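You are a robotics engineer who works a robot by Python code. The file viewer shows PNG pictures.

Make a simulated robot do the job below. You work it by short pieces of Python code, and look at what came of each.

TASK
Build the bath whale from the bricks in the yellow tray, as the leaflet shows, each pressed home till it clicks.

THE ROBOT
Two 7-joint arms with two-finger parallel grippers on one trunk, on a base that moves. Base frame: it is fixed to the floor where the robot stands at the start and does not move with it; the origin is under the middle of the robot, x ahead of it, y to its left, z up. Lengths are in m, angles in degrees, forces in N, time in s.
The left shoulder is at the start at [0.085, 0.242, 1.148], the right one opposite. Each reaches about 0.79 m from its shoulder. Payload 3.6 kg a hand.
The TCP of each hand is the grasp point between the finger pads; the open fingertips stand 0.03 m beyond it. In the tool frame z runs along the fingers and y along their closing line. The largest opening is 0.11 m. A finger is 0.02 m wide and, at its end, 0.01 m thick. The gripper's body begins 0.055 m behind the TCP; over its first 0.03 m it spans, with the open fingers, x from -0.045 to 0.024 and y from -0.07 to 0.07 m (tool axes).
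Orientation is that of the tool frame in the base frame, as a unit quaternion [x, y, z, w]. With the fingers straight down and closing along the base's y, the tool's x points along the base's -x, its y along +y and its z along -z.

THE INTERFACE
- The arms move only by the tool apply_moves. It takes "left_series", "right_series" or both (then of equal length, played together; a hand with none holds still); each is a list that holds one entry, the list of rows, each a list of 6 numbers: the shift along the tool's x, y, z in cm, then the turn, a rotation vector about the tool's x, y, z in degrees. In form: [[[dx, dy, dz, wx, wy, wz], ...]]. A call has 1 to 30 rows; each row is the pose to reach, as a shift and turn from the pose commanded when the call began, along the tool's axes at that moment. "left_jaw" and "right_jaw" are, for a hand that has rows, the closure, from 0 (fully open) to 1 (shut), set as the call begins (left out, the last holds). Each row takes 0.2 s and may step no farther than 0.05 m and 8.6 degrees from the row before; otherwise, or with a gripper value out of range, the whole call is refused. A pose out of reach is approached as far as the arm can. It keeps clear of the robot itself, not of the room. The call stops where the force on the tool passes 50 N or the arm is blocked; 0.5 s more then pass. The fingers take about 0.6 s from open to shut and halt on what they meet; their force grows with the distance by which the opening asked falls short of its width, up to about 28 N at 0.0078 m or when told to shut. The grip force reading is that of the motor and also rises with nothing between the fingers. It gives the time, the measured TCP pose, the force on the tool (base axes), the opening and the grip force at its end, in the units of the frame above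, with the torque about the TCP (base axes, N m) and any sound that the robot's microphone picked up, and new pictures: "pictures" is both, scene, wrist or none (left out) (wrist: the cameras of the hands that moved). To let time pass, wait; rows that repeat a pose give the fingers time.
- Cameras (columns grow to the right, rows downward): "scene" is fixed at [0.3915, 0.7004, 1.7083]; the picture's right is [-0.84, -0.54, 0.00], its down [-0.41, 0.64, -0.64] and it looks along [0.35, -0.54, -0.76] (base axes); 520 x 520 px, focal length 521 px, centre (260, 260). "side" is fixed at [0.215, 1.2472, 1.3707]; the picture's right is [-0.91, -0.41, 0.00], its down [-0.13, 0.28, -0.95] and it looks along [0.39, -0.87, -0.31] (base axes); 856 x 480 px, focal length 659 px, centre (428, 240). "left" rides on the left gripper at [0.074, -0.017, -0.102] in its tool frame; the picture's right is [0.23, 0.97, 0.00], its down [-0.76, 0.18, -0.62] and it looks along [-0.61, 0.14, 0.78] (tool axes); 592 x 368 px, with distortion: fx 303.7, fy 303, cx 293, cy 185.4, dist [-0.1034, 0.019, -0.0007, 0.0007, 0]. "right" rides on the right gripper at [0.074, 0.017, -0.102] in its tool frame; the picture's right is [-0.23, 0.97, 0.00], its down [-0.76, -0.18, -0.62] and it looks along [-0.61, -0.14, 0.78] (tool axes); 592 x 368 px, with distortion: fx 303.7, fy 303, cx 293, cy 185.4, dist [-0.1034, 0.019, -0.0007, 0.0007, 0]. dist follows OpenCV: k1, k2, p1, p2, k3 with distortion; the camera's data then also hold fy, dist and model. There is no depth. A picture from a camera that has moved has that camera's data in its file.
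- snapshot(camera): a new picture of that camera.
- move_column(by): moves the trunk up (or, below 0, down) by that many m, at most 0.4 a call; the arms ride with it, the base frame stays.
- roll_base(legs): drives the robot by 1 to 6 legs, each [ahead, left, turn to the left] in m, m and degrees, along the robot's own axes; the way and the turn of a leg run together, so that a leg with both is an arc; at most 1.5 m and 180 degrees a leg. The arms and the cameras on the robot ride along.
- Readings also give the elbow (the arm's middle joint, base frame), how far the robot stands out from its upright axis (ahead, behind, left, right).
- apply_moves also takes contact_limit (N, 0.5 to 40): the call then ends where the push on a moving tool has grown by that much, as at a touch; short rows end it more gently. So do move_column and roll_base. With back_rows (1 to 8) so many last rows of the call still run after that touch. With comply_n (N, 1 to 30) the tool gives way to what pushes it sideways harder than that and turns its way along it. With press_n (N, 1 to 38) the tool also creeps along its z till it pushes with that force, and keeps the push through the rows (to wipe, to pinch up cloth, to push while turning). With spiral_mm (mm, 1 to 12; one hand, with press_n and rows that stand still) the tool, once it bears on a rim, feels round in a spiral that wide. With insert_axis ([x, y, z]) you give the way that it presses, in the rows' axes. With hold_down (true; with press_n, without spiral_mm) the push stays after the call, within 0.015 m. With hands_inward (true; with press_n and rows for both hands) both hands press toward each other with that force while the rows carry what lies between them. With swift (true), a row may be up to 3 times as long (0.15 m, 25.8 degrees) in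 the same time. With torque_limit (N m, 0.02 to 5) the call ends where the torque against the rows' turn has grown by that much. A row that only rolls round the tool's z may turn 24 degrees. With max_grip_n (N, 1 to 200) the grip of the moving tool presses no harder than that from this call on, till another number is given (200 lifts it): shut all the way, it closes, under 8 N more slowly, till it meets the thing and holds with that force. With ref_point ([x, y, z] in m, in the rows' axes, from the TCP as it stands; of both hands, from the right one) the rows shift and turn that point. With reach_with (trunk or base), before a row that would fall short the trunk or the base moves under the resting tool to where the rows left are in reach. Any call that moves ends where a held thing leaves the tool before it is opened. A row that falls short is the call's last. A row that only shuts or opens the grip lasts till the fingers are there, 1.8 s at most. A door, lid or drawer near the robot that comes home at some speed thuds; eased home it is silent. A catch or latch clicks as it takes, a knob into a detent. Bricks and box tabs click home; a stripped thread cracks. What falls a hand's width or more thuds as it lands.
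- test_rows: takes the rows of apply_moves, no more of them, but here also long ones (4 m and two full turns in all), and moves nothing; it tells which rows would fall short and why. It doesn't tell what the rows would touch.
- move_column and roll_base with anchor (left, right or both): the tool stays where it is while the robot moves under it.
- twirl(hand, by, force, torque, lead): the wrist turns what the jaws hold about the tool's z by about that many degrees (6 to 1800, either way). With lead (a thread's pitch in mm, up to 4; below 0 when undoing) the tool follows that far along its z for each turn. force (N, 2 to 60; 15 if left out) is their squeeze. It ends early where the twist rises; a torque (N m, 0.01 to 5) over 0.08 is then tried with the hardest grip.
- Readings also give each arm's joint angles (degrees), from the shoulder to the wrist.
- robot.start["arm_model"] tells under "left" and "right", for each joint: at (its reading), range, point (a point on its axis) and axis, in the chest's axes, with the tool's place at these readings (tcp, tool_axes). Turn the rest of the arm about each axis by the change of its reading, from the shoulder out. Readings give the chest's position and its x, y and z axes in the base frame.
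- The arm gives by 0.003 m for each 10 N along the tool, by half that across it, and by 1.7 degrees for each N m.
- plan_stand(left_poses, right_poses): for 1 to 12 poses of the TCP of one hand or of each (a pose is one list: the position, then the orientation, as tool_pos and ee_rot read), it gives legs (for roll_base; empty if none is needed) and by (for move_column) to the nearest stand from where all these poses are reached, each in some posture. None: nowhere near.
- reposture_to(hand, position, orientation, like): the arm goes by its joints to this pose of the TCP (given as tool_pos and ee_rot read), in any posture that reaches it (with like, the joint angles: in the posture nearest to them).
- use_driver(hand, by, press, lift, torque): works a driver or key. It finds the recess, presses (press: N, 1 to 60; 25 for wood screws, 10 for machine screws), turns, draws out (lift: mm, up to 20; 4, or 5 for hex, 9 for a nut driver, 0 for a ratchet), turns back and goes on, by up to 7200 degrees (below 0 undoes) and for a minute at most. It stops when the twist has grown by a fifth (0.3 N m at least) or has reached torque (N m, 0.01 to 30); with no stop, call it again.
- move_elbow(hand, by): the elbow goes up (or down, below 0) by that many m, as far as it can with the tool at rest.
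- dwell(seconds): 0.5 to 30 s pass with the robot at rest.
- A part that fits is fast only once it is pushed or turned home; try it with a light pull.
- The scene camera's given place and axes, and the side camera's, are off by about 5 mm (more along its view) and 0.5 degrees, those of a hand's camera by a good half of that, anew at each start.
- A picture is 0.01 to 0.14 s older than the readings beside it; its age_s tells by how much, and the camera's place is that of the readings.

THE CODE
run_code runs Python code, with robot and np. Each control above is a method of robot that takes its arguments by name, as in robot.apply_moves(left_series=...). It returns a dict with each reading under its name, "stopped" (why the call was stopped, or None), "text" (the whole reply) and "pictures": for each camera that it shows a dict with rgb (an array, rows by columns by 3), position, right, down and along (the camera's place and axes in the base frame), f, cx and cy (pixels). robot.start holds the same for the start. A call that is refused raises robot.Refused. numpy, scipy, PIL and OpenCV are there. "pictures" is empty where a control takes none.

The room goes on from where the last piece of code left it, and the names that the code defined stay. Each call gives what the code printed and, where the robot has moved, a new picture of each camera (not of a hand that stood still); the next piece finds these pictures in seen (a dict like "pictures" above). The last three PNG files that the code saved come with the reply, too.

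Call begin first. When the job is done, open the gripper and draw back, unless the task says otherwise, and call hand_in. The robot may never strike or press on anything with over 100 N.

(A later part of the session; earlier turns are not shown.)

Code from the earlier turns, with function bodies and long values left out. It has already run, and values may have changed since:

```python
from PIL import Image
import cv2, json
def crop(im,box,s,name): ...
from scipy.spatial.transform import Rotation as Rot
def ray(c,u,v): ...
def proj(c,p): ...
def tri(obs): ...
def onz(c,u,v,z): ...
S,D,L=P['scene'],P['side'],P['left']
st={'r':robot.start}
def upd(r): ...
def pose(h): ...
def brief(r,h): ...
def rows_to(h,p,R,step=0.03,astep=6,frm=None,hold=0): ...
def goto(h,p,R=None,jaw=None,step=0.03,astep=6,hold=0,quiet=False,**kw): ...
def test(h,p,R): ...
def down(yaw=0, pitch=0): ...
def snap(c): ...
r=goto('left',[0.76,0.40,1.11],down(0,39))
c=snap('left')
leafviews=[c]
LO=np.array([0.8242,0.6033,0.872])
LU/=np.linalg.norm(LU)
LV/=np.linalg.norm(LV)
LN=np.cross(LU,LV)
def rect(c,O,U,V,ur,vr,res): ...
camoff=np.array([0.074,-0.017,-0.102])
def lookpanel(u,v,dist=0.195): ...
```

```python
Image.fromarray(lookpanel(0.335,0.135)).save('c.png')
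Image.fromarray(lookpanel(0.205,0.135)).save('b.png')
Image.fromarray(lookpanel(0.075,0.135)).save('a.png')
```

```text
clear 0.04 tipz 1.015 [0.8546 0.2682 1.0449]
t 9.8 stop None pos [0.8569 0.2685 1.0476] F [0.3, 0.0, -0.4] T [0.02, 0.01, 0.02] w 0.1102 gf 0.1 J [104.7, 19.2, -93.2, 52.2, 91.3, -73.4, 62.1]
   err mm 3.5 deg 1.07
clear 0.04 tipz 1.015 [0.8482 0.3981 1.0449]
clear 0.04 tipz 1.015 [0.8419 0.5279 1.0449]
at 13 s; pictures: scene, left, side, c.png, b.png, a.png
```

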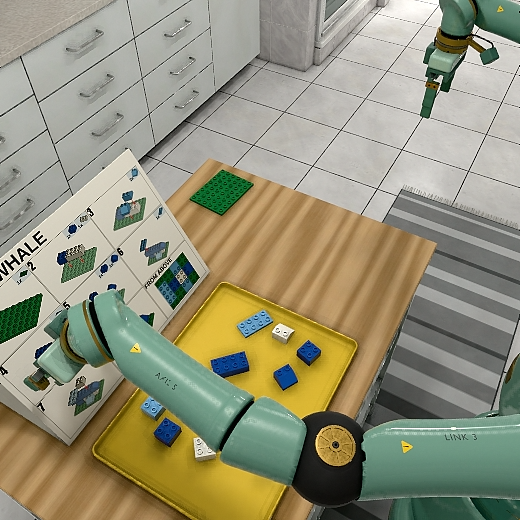

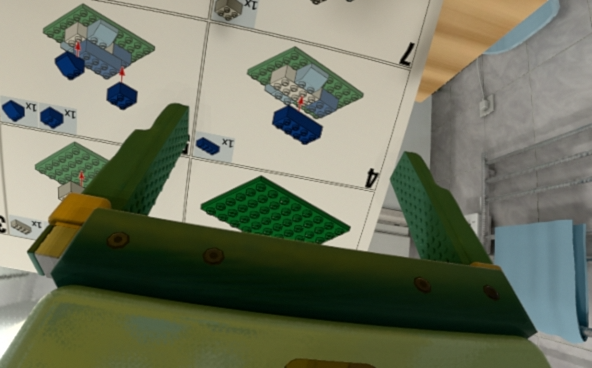

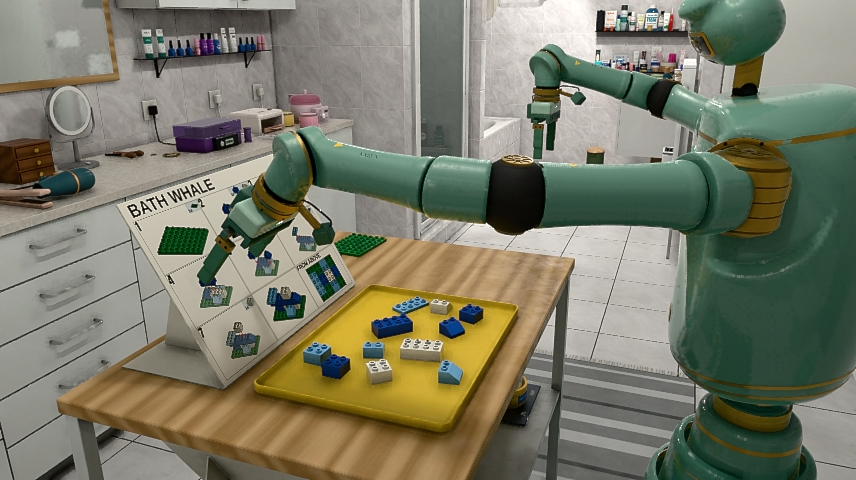

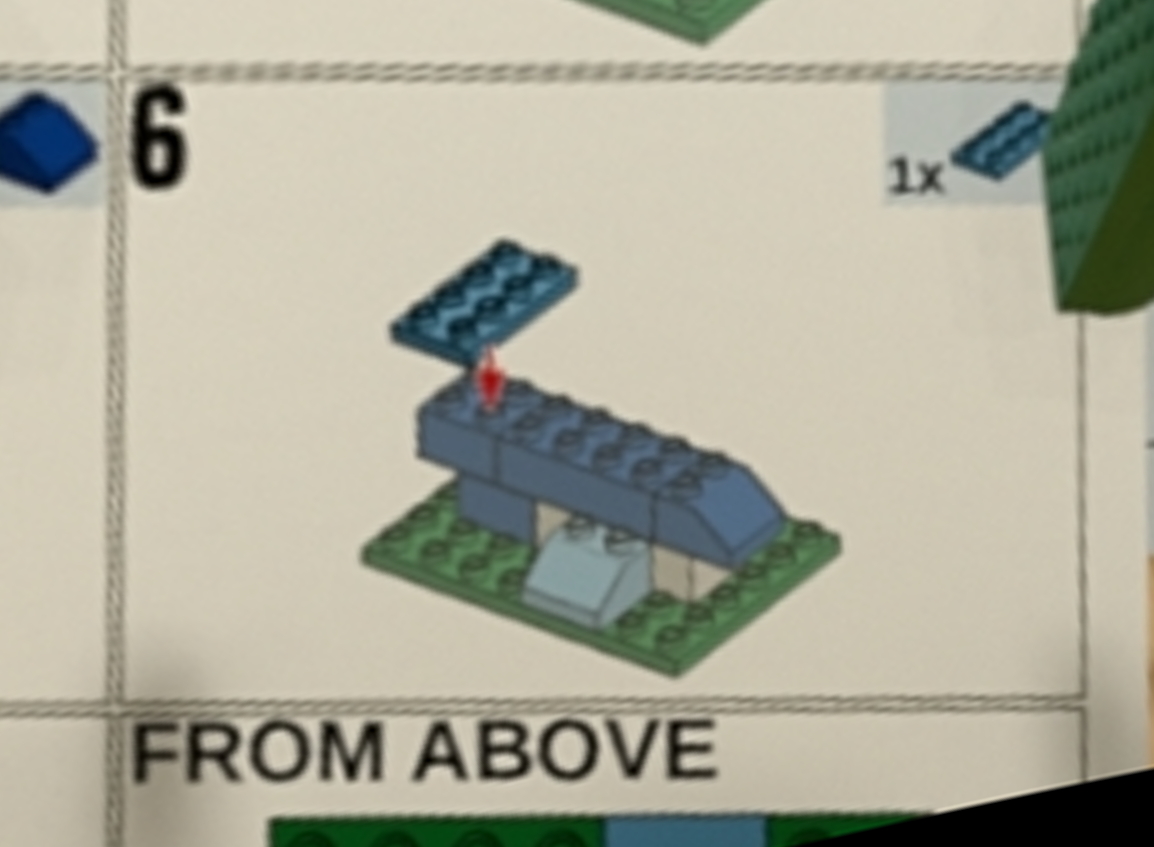

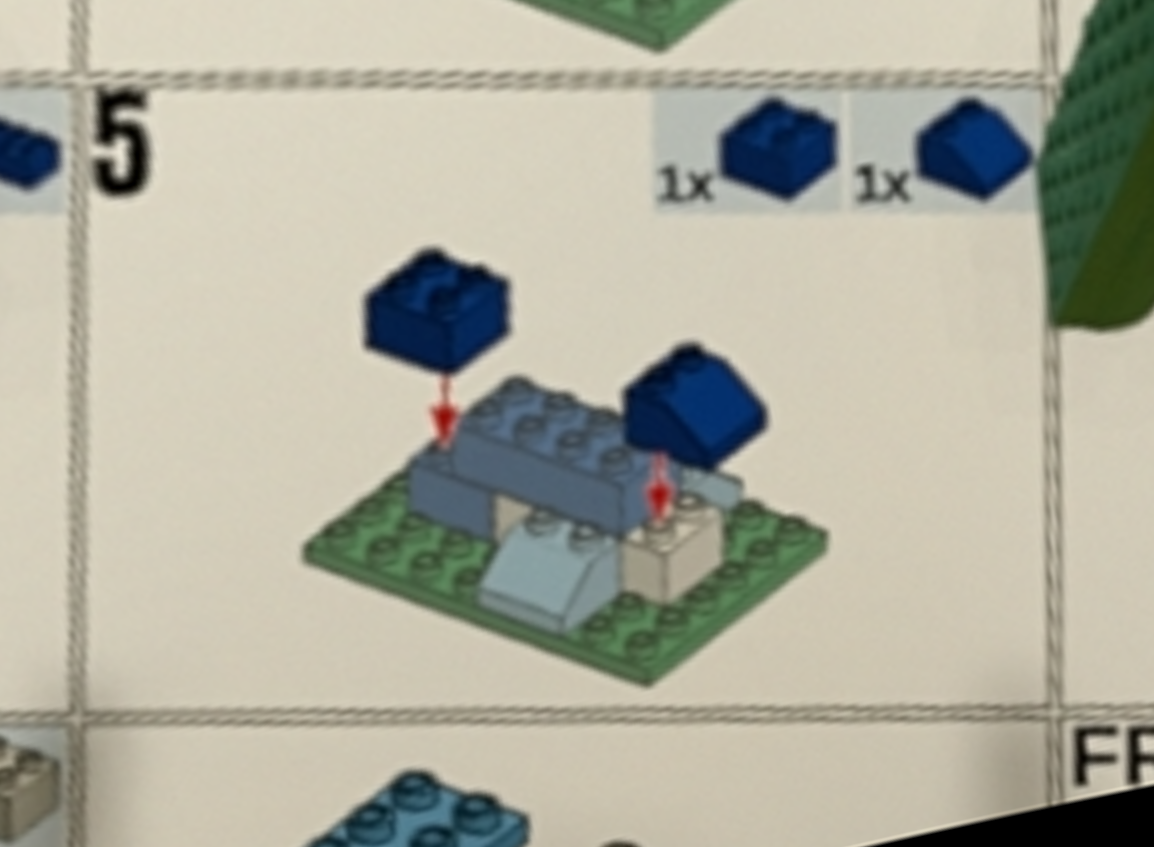

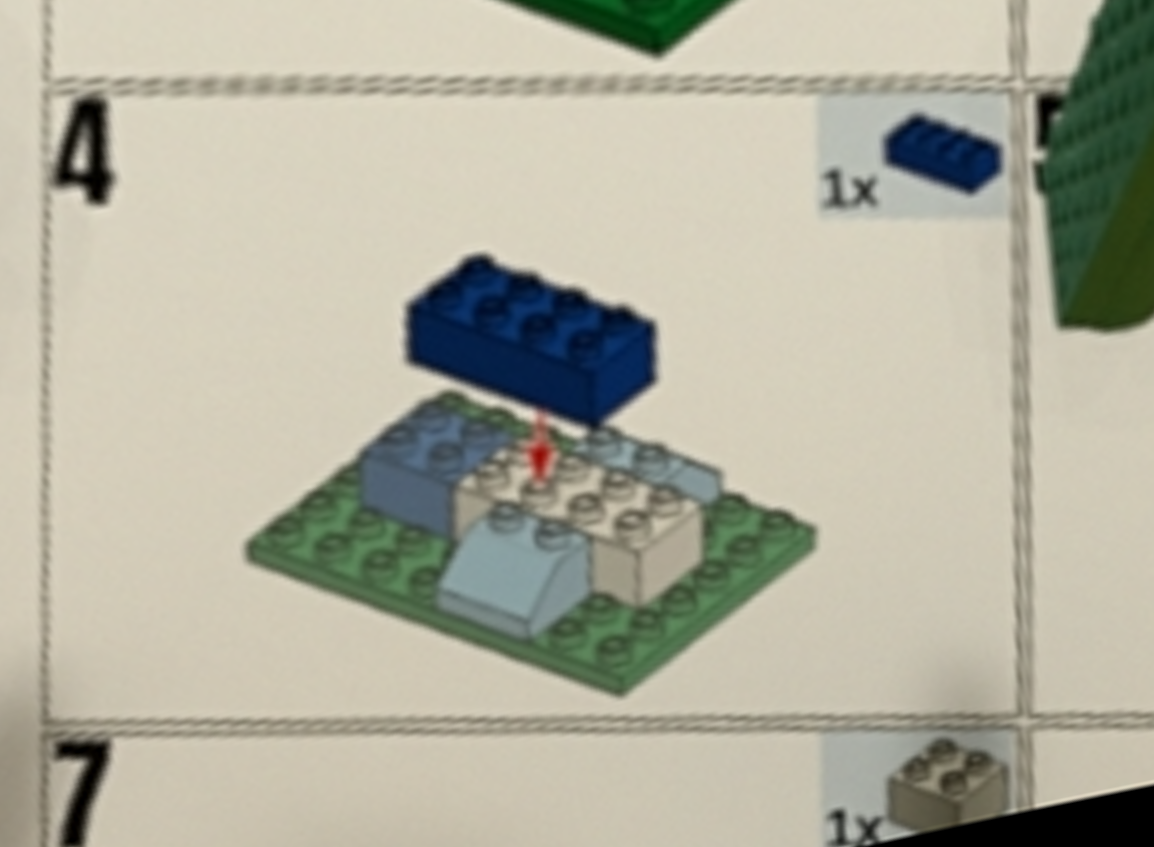

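```python
Image.fromarray(lookpanel(0.075,0.052)).save('a.png')
Image.fromarray(lookpanel(0.205,0.052)).save('b.png')
Image.fromarray(lookpanel(0.335,0.052)).save('c.png')
```

```text
clear 0.04 tipz 0.943 [0.8016 0.5259 0.9723]
clear 0.04 tipz 0.943 [0.808  0.3961 0.9723]
clear 0.04 tipz 0.943 [0.8144 0.2662 0.9723]
t 18.8 stop None pos [0.8143 0.2616 0.972 ] F [0.1, 0.5, 0.0] T [-0.02, 0.0, -0.03] w 0.1102 gf 0.2 J [98.8, 27.5, -95.8, 72.5, 78.8, -70.6, 77.6]
   err mm 4.7 deg 0.45
at 19 s; pictures: scene, left, side, a.png, b.png, c.png
```

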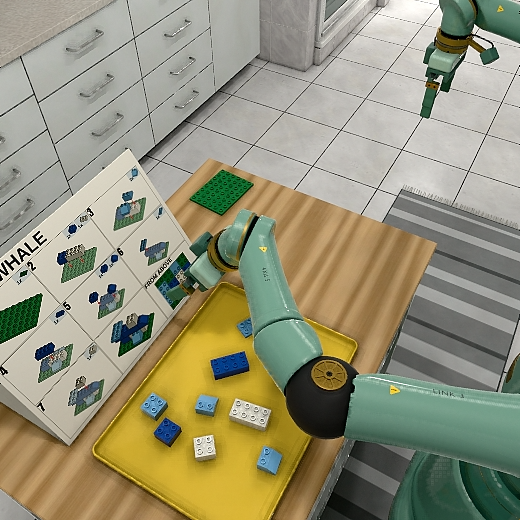

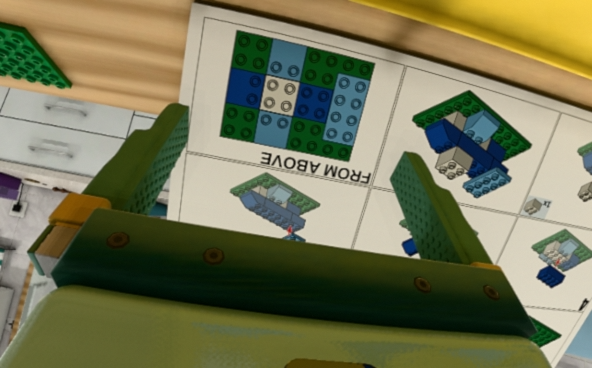

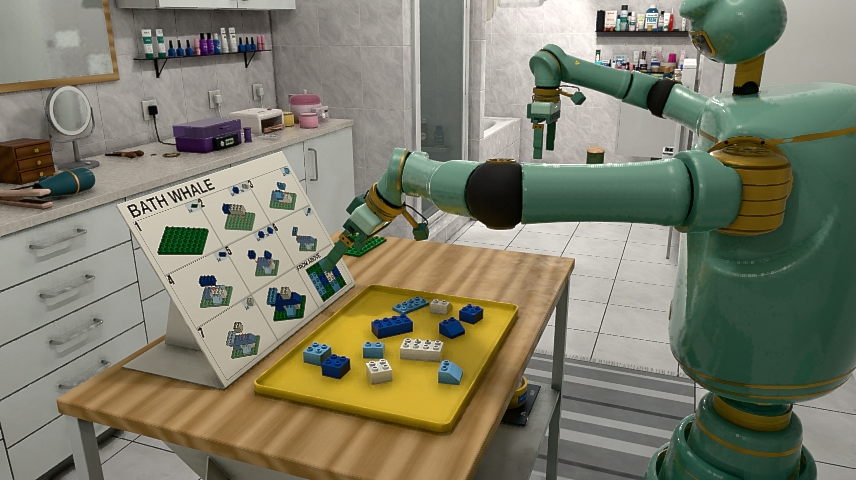

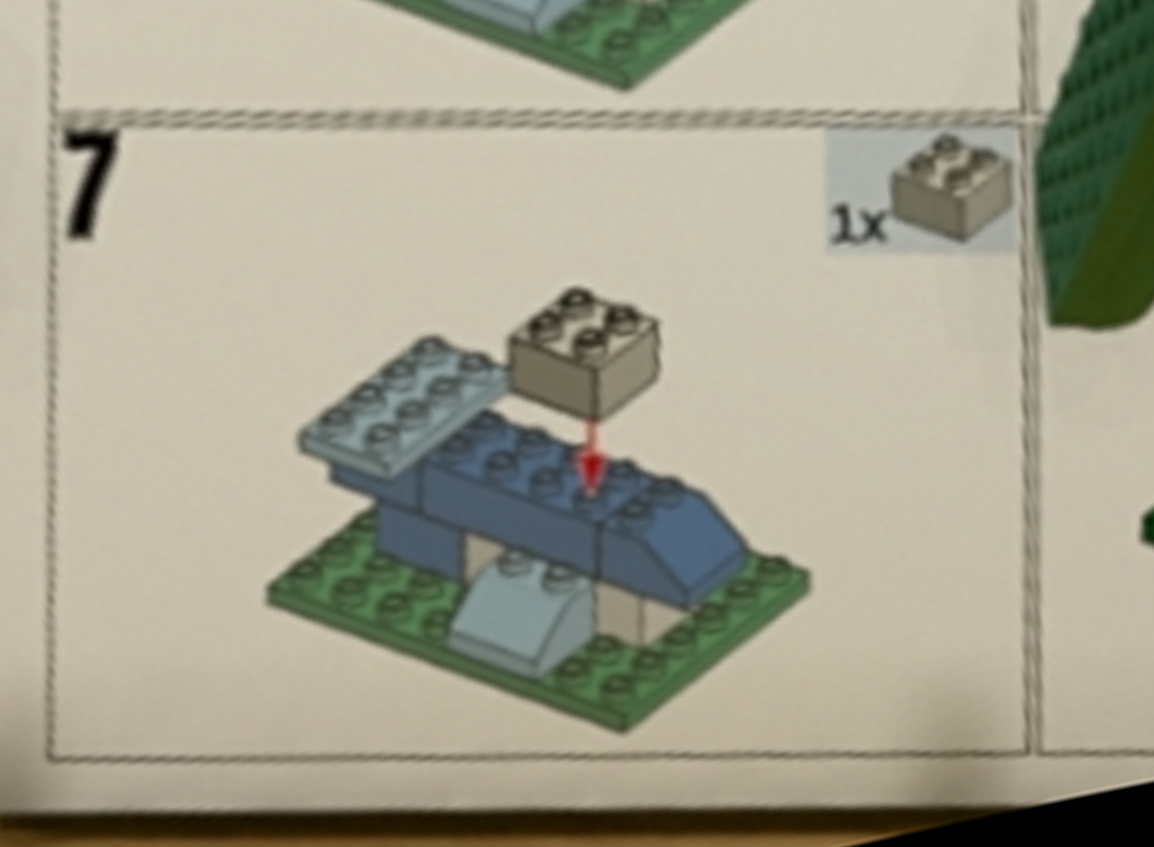

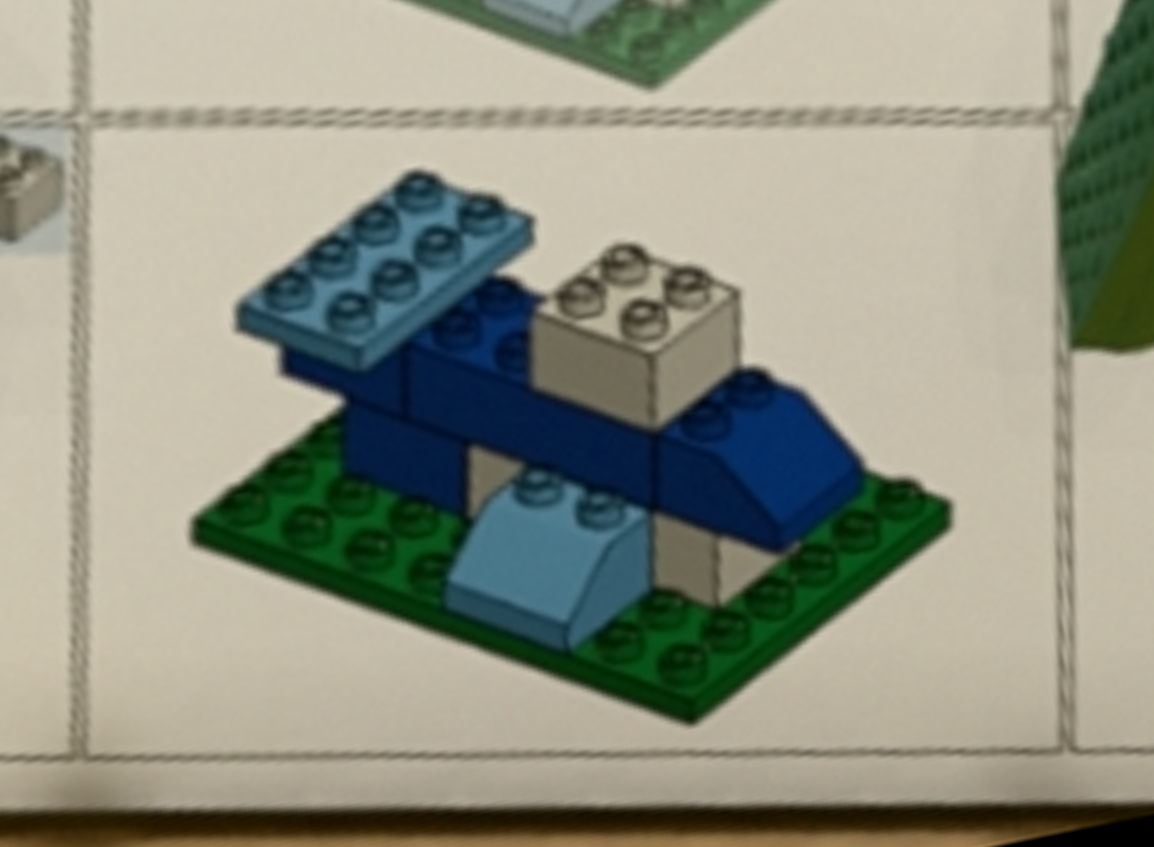

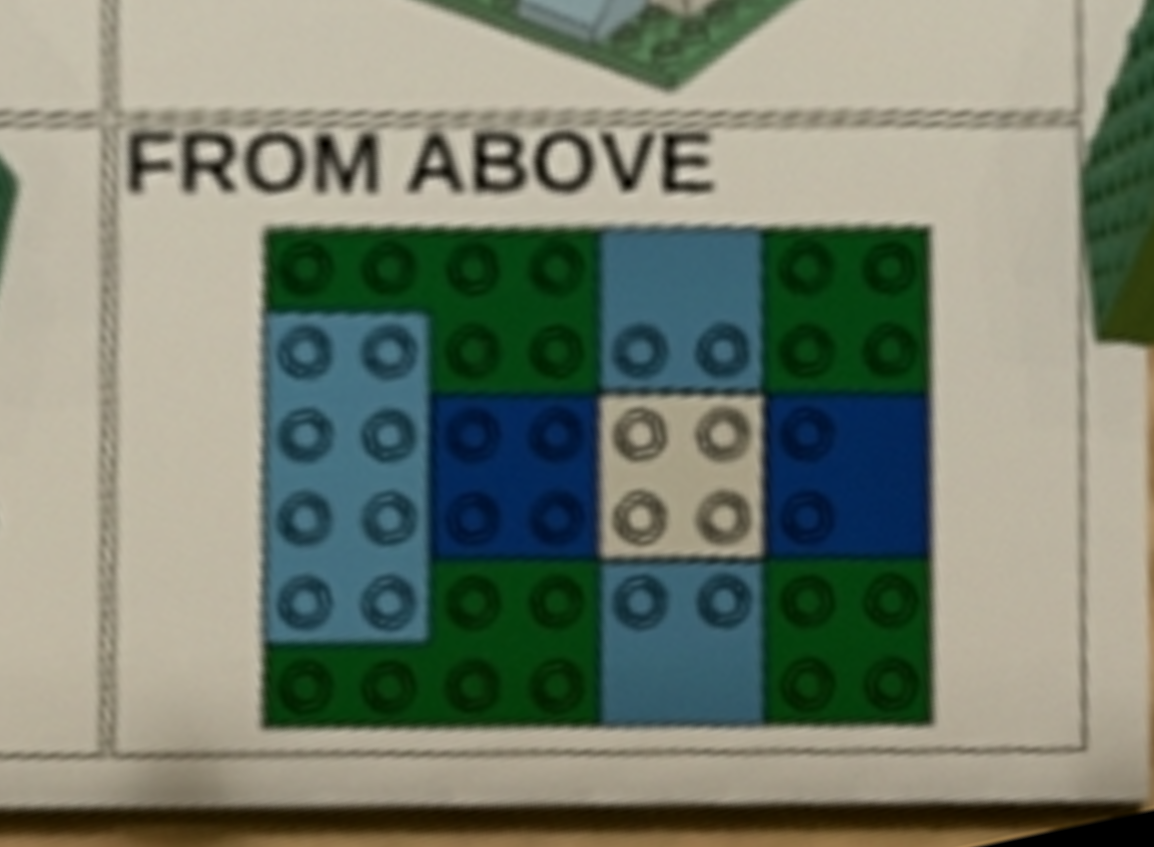

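```python
goto('left',[0.72,0.30,1.05],down(0,39))
goto('left',[0.60,0.36,1.05],down(0,0),hold=2)
c=snap('left');trayv=[(c,pose('left'))]
Image.fromarray(c['rgb']).resize((1184,736),Image.LANCZOS).save('a.png')
for uv in [(313,70),(268,60),(260,57),(150,160),(380,8),(405,186),(470,5),(515,8)]:
    print(uv,onz(S,*uv,0))
for uv in [(420,235),(468,228),(530,168),(570,213),(690,270),(640,200),(597,175)]:
    print(uv,onz(D,*uv,0))
```

```text
t 20.4 stop None pos [0.7228 0.3028 1.0495] F [-0.2, 0.7, -0.5] T [0.02, -0.03, 0.03] w 0.1102 gf 0.0 J [109.2, 45.9, -95.7, 102.1, 86.6, -82.4, 85.7]
   err mm 4.0 deg 0.54
t 22.3 stop None pos [0.5963 0.3613 1.0504] F [-0.3, -0.1, 0.3] T [-0.01, 0.03, 0.03] w 0.1102 gf 0.1 J [120.3, 53.2, -102.6, 101.2, 140.2, -112.2, 83.3]
   err mm 3.9 deg 0.34
(313, 70) [ 1.724  -1.9837  0.    ]
(268, 60) [ 2.0221 -1.9347  0.    ]
(260, 57) [ 2.0848 -1.9385  0.    ]
(150, 160) [ 2.0041 -0.7711  0.    ]
(380, 8) [ 1.7268 -2.9889  0.    ]
(405, 186) [ 0.8296 -1.29    0.    ]
(470, 5) [ 1.1941 -3.3881  0.    ]
(515, 8) [ 0.9045 -3.5166  0.    ]
(420, 235) [ 2.0246 -2.6489  0.    ]
(468, 228) [ 1.7833 -2.9358  0.    ]
(530, 168) [ 1.947  -5.1047  0.    ]
(570, 213) [ 1.2121 -3.6194  0.    ]
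(690, 270) [ 0.2964 -2.6849  0.    ]
(640, 200) [ 0.7759 -4.2444  0.    ]
(597, 175) [ 1.2741 -5.0535  0.    ]
at 22 s; pictures: scene, left, side, a.png
```

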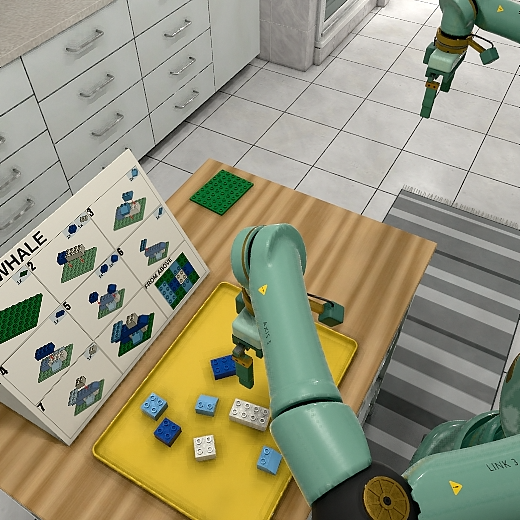

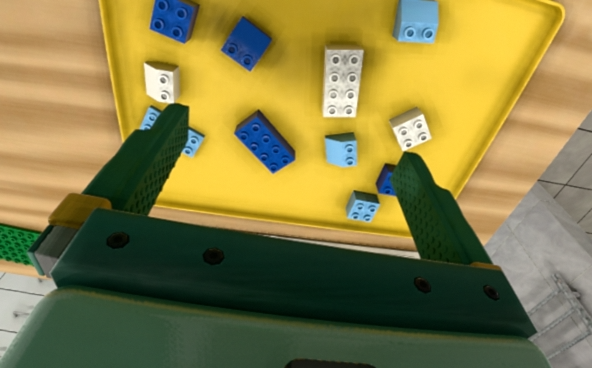

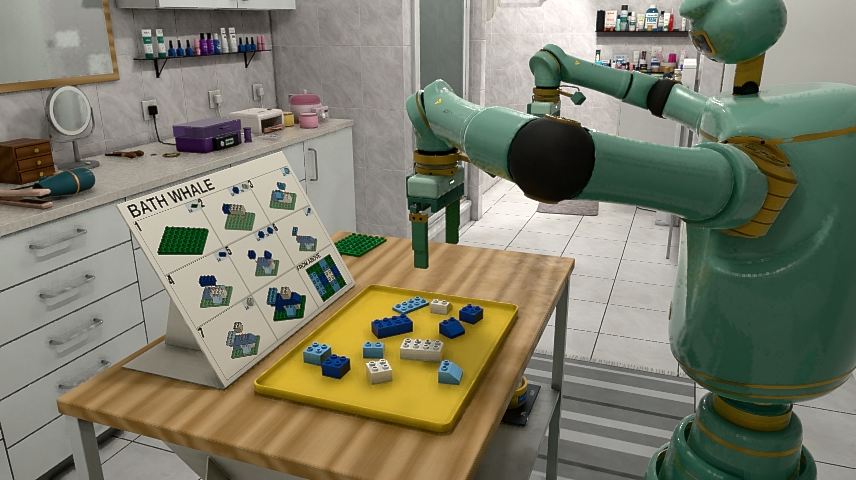

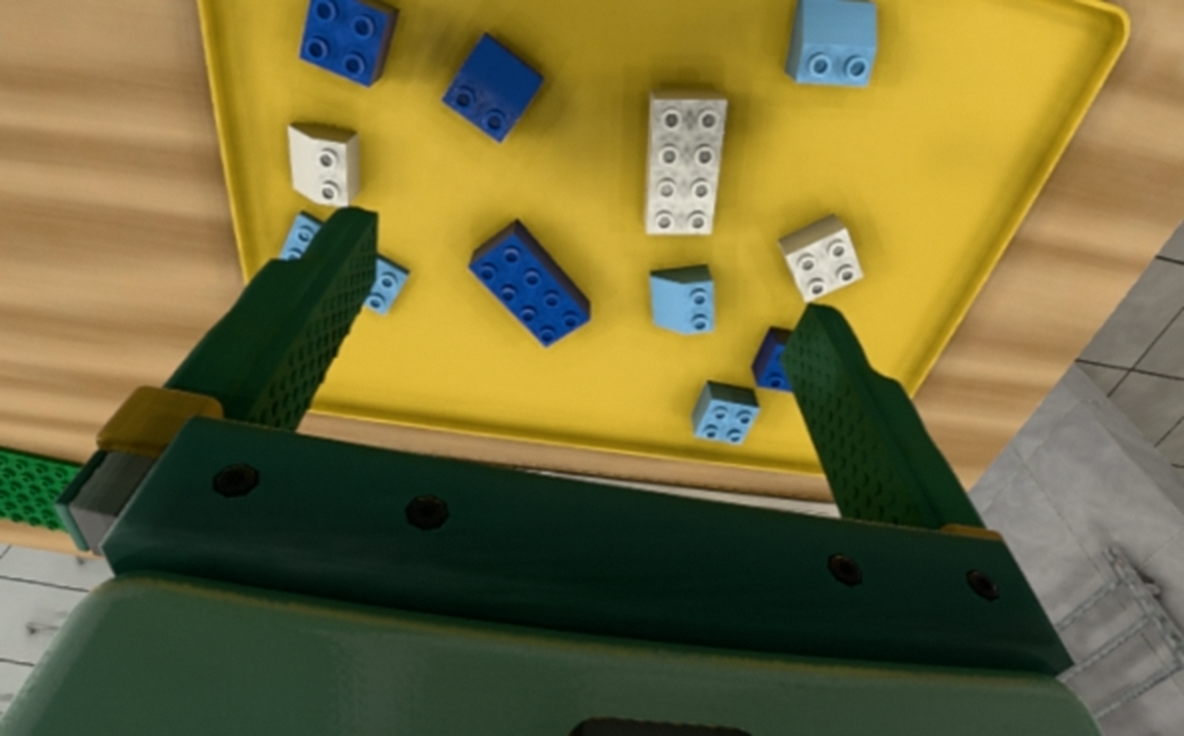

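```python
def base(): return np.array(st['r']['robot x, y, heading'],float)
def drive(wps):
    b=base();legs=[]
    for w in wps:
        d=Rot.from_euler('z',-b[2],degrees=True).apply([w[0]-b[0],w[1]-b[1],0])
        legs.append([float(d[0]),float(d[1]),float(w[2]-b[2])]);b=np.array(w,float)
    r=upd(robot.roll_base(legs=legs));print('base',base(),'stopped',r['stopped']);return r
r=drive([(0.12,-0.52,0),(0.55,-0.52,0)])
print(r['text'])
for y in (0,90,-90):
    print(y,test('left',[0.955,-0.01,0.92],down(y)))
```

```text
base [ 0.5728 -0.5026  0.3   ] stopped None
time_s: 31.2
left_tool_pos: [1.0476, -0.2176, 1.055]
left_ee_rot: [-0.003, 1.0, -0.002, -0.005]
left_ft_force: [-0.3, -0.9, 0.3]
left_ft_torque: [0.02, 0.02, -0.01]
left_grip_width: 0.1102
left_grip_force: 0.0
left_joint angles: [123.2, 55.7, -102.7, 106.2, 141.6, -113.1, 86.4]
left_elbow: [0.8343, -0.0205, 1.2186]
right_tool_pos: [1.0728, -0.9396, 1.0794]
right_ee_rot: [-0.005, 1.0, 0.0, 0.001]
right_ft_force: [-0.7, 0.2, 0.1]
right_ft_torque: [-0.02, 0.01, 0.04]
right_grip_width: 0.1099
right_grip_force: 0.1
right_joint angles: [111.5, 66.8, -83.9, 88.2, -136.5, 135.2, 151.7]
right_elbow: [0.8031, -1.0234, 1.1843]
trunk travel left (down, up): [-0.265, 0.498]
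robot x, y, heading: [0.5728, -0.5026, 0.3]
stands out: [0.553, 0.322, 0.554, 0.579]
chest position: [0.6363, -0.5039, 1.1578]
chest axes: [[0.9834, 0.0091, -0.181], [-0.0092, 1.0, 0.0001], [0.181, 0.0016, 0.9835]]
0 every row is in reach
90 every row is in reach
-90 every row is in reach
at 31 s; pictures: scene, right, left, side
```

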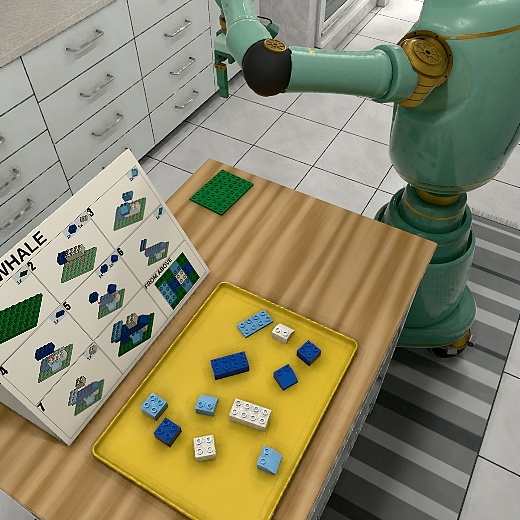

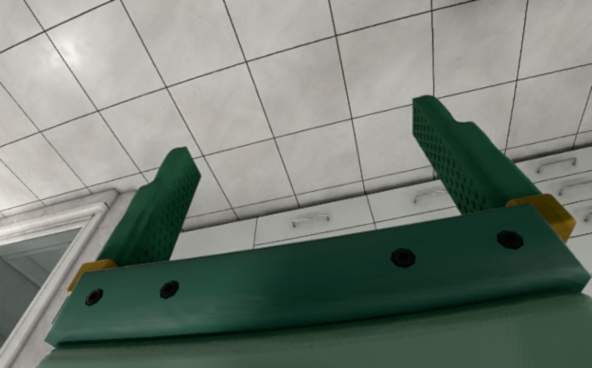

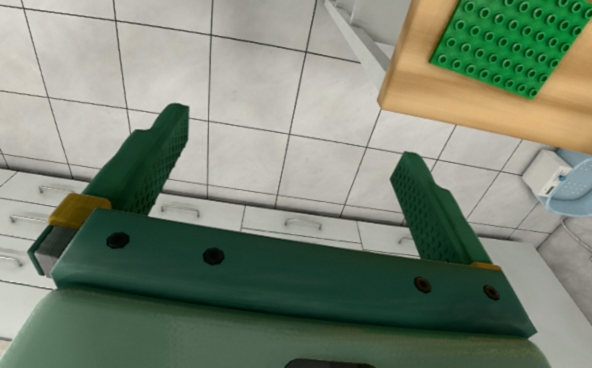

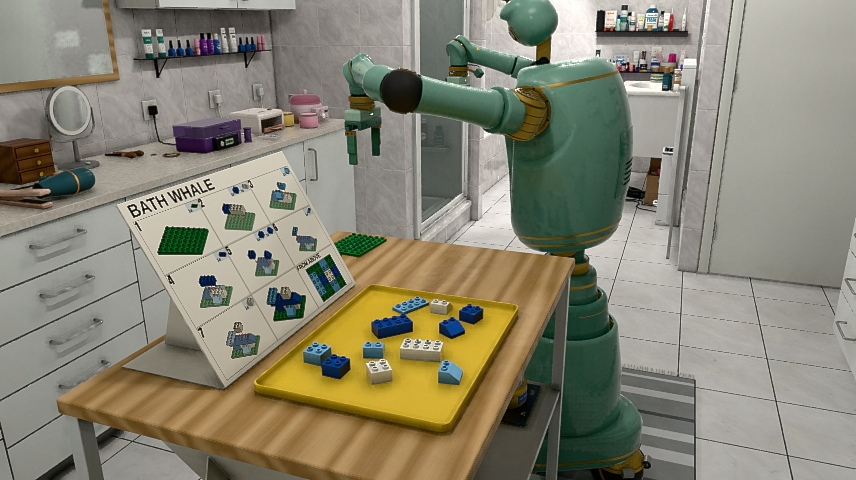

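```python
r=goto('left',[0.95,-0.01,0.97],down(0),hold=2)
for i in range(2):
    r=goto('left',[0.95,-0.01,0.97],down(0),hold=2)
r=upd(robot.dwell(seconds=1));brief(r,'left')
s=robot.snapshot(camera='left');print(s.keys());c=s['pictures']['left']
p,R=pose('left');print(R.inv().apply(c['position']-p),R.inv().apply(np.array([c['right'],c['down'],c['along']])))
Image.fromarray(c['rgb']).resize((1184,736),Image.LANCZOS).save('a.png')
print(repr(c['position']),repr(r['left_ee_rot']),repr(r['left_tool_pos']))
```

```text
t 34.3 stop None pos [ 0.9453 -0.0118  0.9692] F [-0.4, -0.4, 0.3] T [-0.01, -0.01, 0.01] w 0.1102 gf 0.1 J [114.2, 93.1, -102.5, 111.7, 126.1, -111.3, 54.7]
   err mm 5.1 deg 0.47
t 35.0 stop None pos [ 0.9509 -0.0095  0.97  ] F [-0.6, -0.8, 0.6] T [-0.01, -0.01, 0.04] w 0.1102 gf 0.1 J [114.1, 92.2, -102.3, 110.4, 126.4, -112.0, 54.1]
   err mm 1.0 deg 0.34
t 35.7 stop None pos [ 0.9506 -0.0099  0.9704] F [-0.1, 0.7, 0.9] T [0.03, 0.02, -0.01] w 0.1102 gf 0.0 J [114.1, 92.5, -102.2, 110.5, 126.6, -111.7, 53.7]
   err mm 0.7 deg 0.36
t 36.7 stop None pos [ 0.9505 -0.0098  0.9704] F [0.7, 0.3, -0.4] T [-0.02, 0.0, 0.01] w 0.1102 gf 0.0 J [114.1, 92.5, -102.2, 110.5, 126.6, -111.7, 53.8]
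dict_keys(['stopped', 'text', 'taken', 'pictures'])
[ 0.0736 -0.0164 -0.1034] [[ 0.2295  0.9732  0.002 ]
 [-0.7608  0.1807 -0.6234]
 [-0.607   0.1416  0.782 ]]
array([ 0.8768, -0.0256,  1.0738]) [0.003, 1.0, -0.001, 0.0] [0.9505, -0.0098, 0.9704]
at 37 s; pictures: scene, right, left, side, a.png
```

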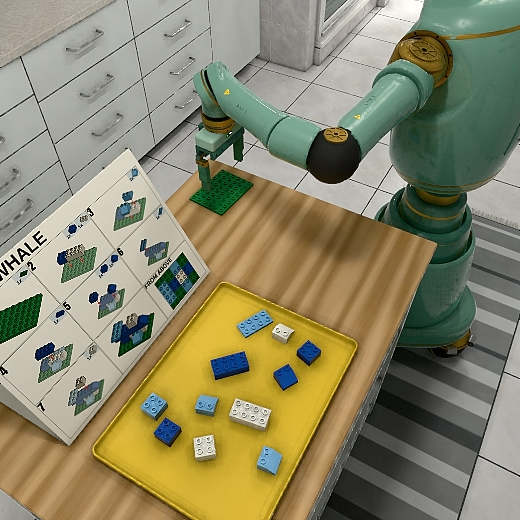

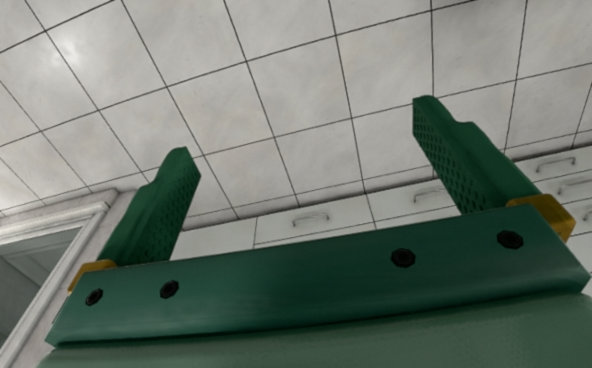

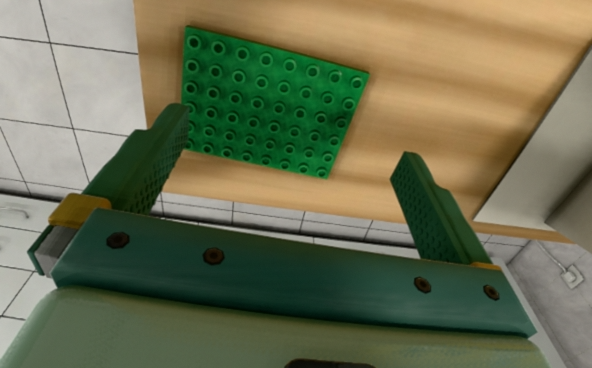

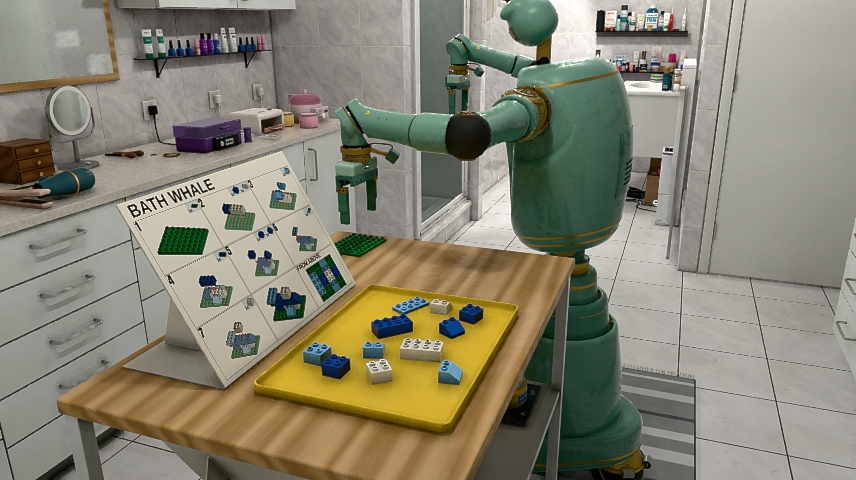

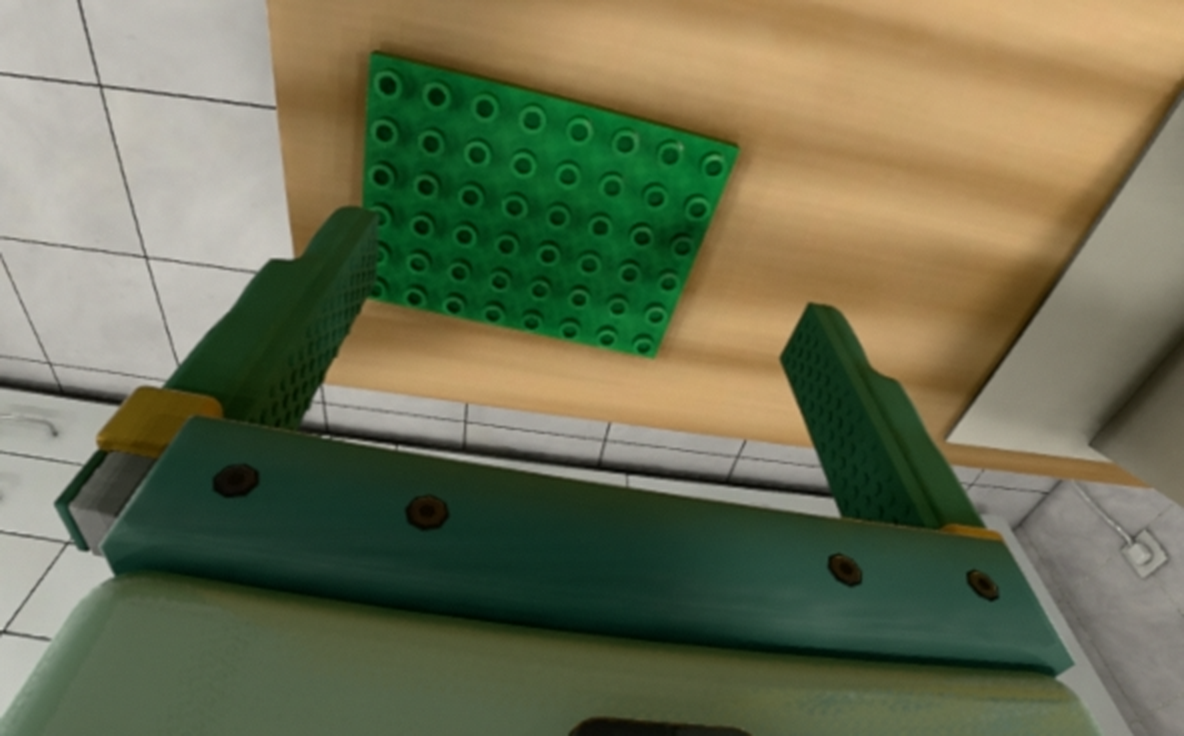

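```python
def fine(h,p,R,tol=0.0006,n=4,**kw):
    r=goto_q(h,p,R,hold=1,**kw)
    for i in range(n):
        if r['stopped']:break
        e=np.linalg.norm(pose(h)[0]-p);ea=(pose(h)[1].inv()*R).magnitude()*57.3
        if e<tol and ea<0.35:break
        r=goto_q(h,p,R,hold=1)
    return r
def goto_q(h,p,R,jaw=None,step=0.03,astep=6,hold=0,**kw):
    for it in range(5):
        rows=rows_to(h,p,R,step,astep,hold=hold)
        a={h+'_series':[rows[:30]]}
        if jaw is not None:a[h+'_jaw']=jaw
        r=upd(robot.apply_moves(**a,**kw))
        if len(rows)<=30 or r['stopped']:break
    if r['stopped']: print('STOPPED',r['stopped'])
    return r
def view():
    r=upd(robot.dwell(seconds=0.5))
    c=snap('left');c['tp']=np.array(r['left_tool_pos']);c['tq']=np.array(r['left_ee_rot']);c['J']=r['left_joint angles'];c['w']=r['left_grip_width']
    return c
cal=[]
PC=np.array([0.955,-0.012,0])
for yaw,pit,z,dx in [(0,0,0.94,-0.005),(0,0,1.0,-0.02),(0,-15,0.95,0),(45,0,0.95,0),(90,0,0.94,-0.005),(90,0,1.0,-0.01),(90,-15,0.95,0),(-45,0,0.95,0),(-90,0,0.94,-0.005),(-90,0,0.99,-0.01)]:
    R=down(yaw,pit);p=PC+[0,0,z]+Rot.from_euler('z',yaw,degrees=True).apply([dx,0,0])
    r=goto_q('left',p,R,hold=1)
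    if r['stopped']:break
    c=view();cal.append(c);print(yaw,pit,c['tp'],c['J'],st['r']['left_elbow'])
    Rt=Rot.from_quat(c['tq']);print('     ',Rt.inv().apply(c['position']-c['tp']),Rt.inv().apply(c['along']))
def mosaic(ims,n,name):
    h,w=ims[0].shape[:2];m=np.zeros((h*((len(ims)+n-1)//n),w*n,3),np.uint8)
    for i,im in enumerate(ims):m[i//n*h:i//n*h+h,i%n*w:i%n*w+w]=im
    Image.fromarray(m).save(name)
mosaic([c['rgb'][:240,100:500] for c in cal],3,'a.png')
```

```text
0 0 [ 0.9495 -0.0128  0.9411] [110.8, 92.4, -104.5, 111.2, 120.8, -104.3, 51.3] [0.665, 0.0519, 1.1451]
      [ 0.074  -0.0172 -0.1032] [-0.6069  0.1426  0.7819]
0 0 [ 0.9353 -0.009   0.9979] [113.5, 94.9, -95.9, 113.2, 132.5, -119.7, 58.8] [0.6528, 0.0482, 1.1499]
      [ 0.0743 -0.0183 -0.1043] [-0.6058  0.1415  0.7828]
0 -15 [ 0.9521 -0.0134  0.9503] [109.3, 82.4, -104.2, 100.3, 137.1, -122.9, 59.9] [0.7191, 0.0446, 1.1529]
      [ 0.0732 -0.0167 -0.1048] [-0.6065  0.1417  0.7824]
45 0 [ 0.9578 -0.0127  0.9509] [108.1, 90.4, -100.7, 109.1, 122.8, -106.0, 96.8] [0.6733, 0.0515, 1.1497]
      [ 0.073  -0.0171 -0.1046] [-0.6081  0.1426  0.7809]
90 0 [ 0.9542 -0.0167  0.9411] [104.0, 90.9, -98.5, 110.5, 120.7, -103.6, 141.6] [0.674, 0.0499, 1.1485]
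      [ 0.0734 -0.0171 -0.1033] [-0.6065  0.1435  0.782 ]
90 0 [ 0.9546 -0.0217  1.0002] [107.8, 90.6, -91.1, 111.5, 131.6, -118.0, 150.2] [0.6743, 0.051, 1.1534]
      [ 0.0736 -0.0182 -0.1043] [-0.6088  0.1411  0.7807]
90 -15 [ 0.9561 -0.0117  0.9508] [102.0, 92.1, -95.7, 101.0, 135.4, -101.0, 128.3] [0.6664, 0.0513, 1.15]
      [ 0.0739 -0.0159 -0.1034] [-0.6058  0.1425  0.7826]
-45 0 [ 0.9538 -0.013   0.9482] [94.1, 91.1, -87.3, 109.7, 122.4, -105.1, 6.2] [0.669, 0.0489, 1.1529]
      [ 0.0727 -0.016  -0.1042] [-0.6067  0.1419  0.7821]
-90 0 [ 0.956  -0.0058  0.9397] [91.1, 91.1, -85.9, 108.8, 120.4, -102.8, -40.5] [0.669, 0.0489, 1.1529]
      [ 0.074  -0.0161 -0.1044] [-0.6077  0.1392  0.7819]
-90 0 [ 0.9529 -0.0042  0.9915] [94.4, 91.4, -79.7, 108.5, 130.4, -116.0, -35.1] [0.6724, 0.0488, 1.1558]
      [ 0.0733 -0.0154 -0.1046] [-0.608   0.1397  0.7816]
at 59 s; pictures: scene, left, side, a.png
```

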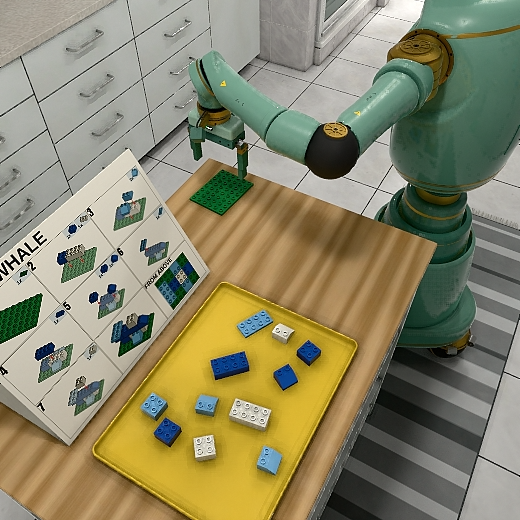

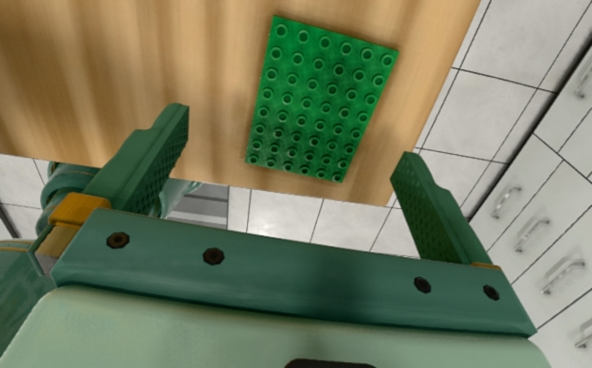

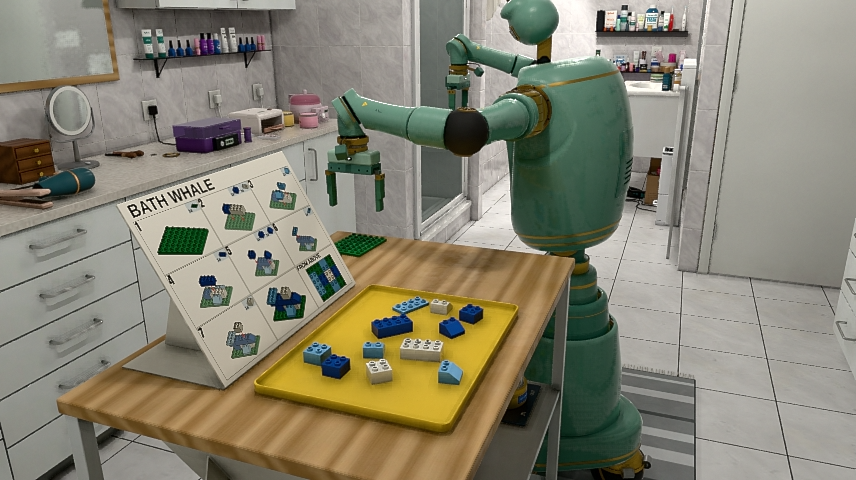

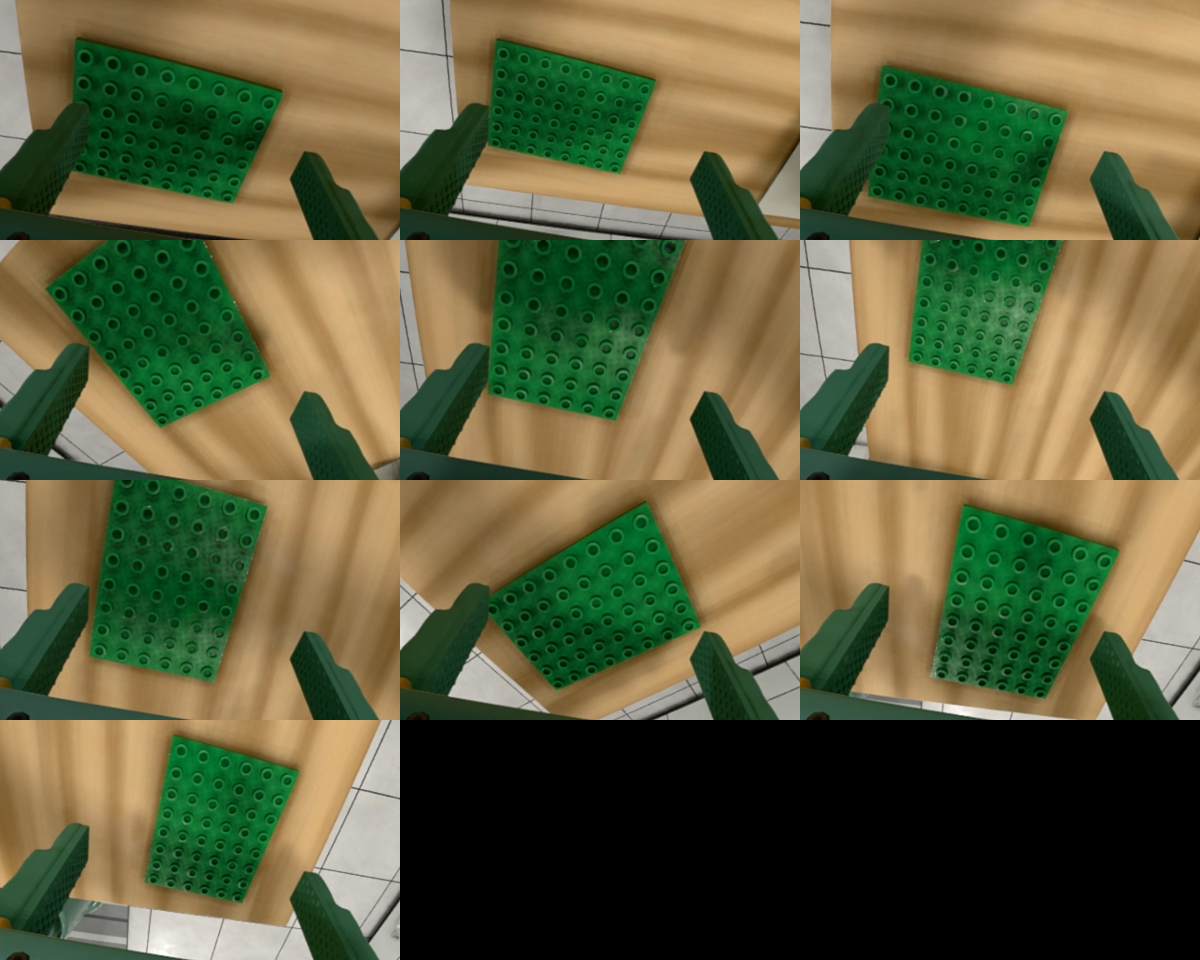

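```python
EX,EY,EZ=np.eye(3)
def topview(c,ctr,z,half=(0.07,0.08),res=0.0004,yaw=0):
    # picture: right=+X', up=+Y'
    Rz=Rot.from_euler('z',yaw,degrees=True)
    return rect(c,np.array([ctr[0],ctr[1],z]),Rz.apply(EX),Rz.apply(EY),(-half[0],half[0]),(-half[1],half[1]),res)
mosaic([topview(c,(0.955,-0.015),0.882) for c in cal],4,'a.png')
Image.fromarray(topview(cal[0],(0.955,-0.015),0.882,res=0.00015)).save('b.png')
```

```text
at 59 s; pictures: a.png, b.png
```

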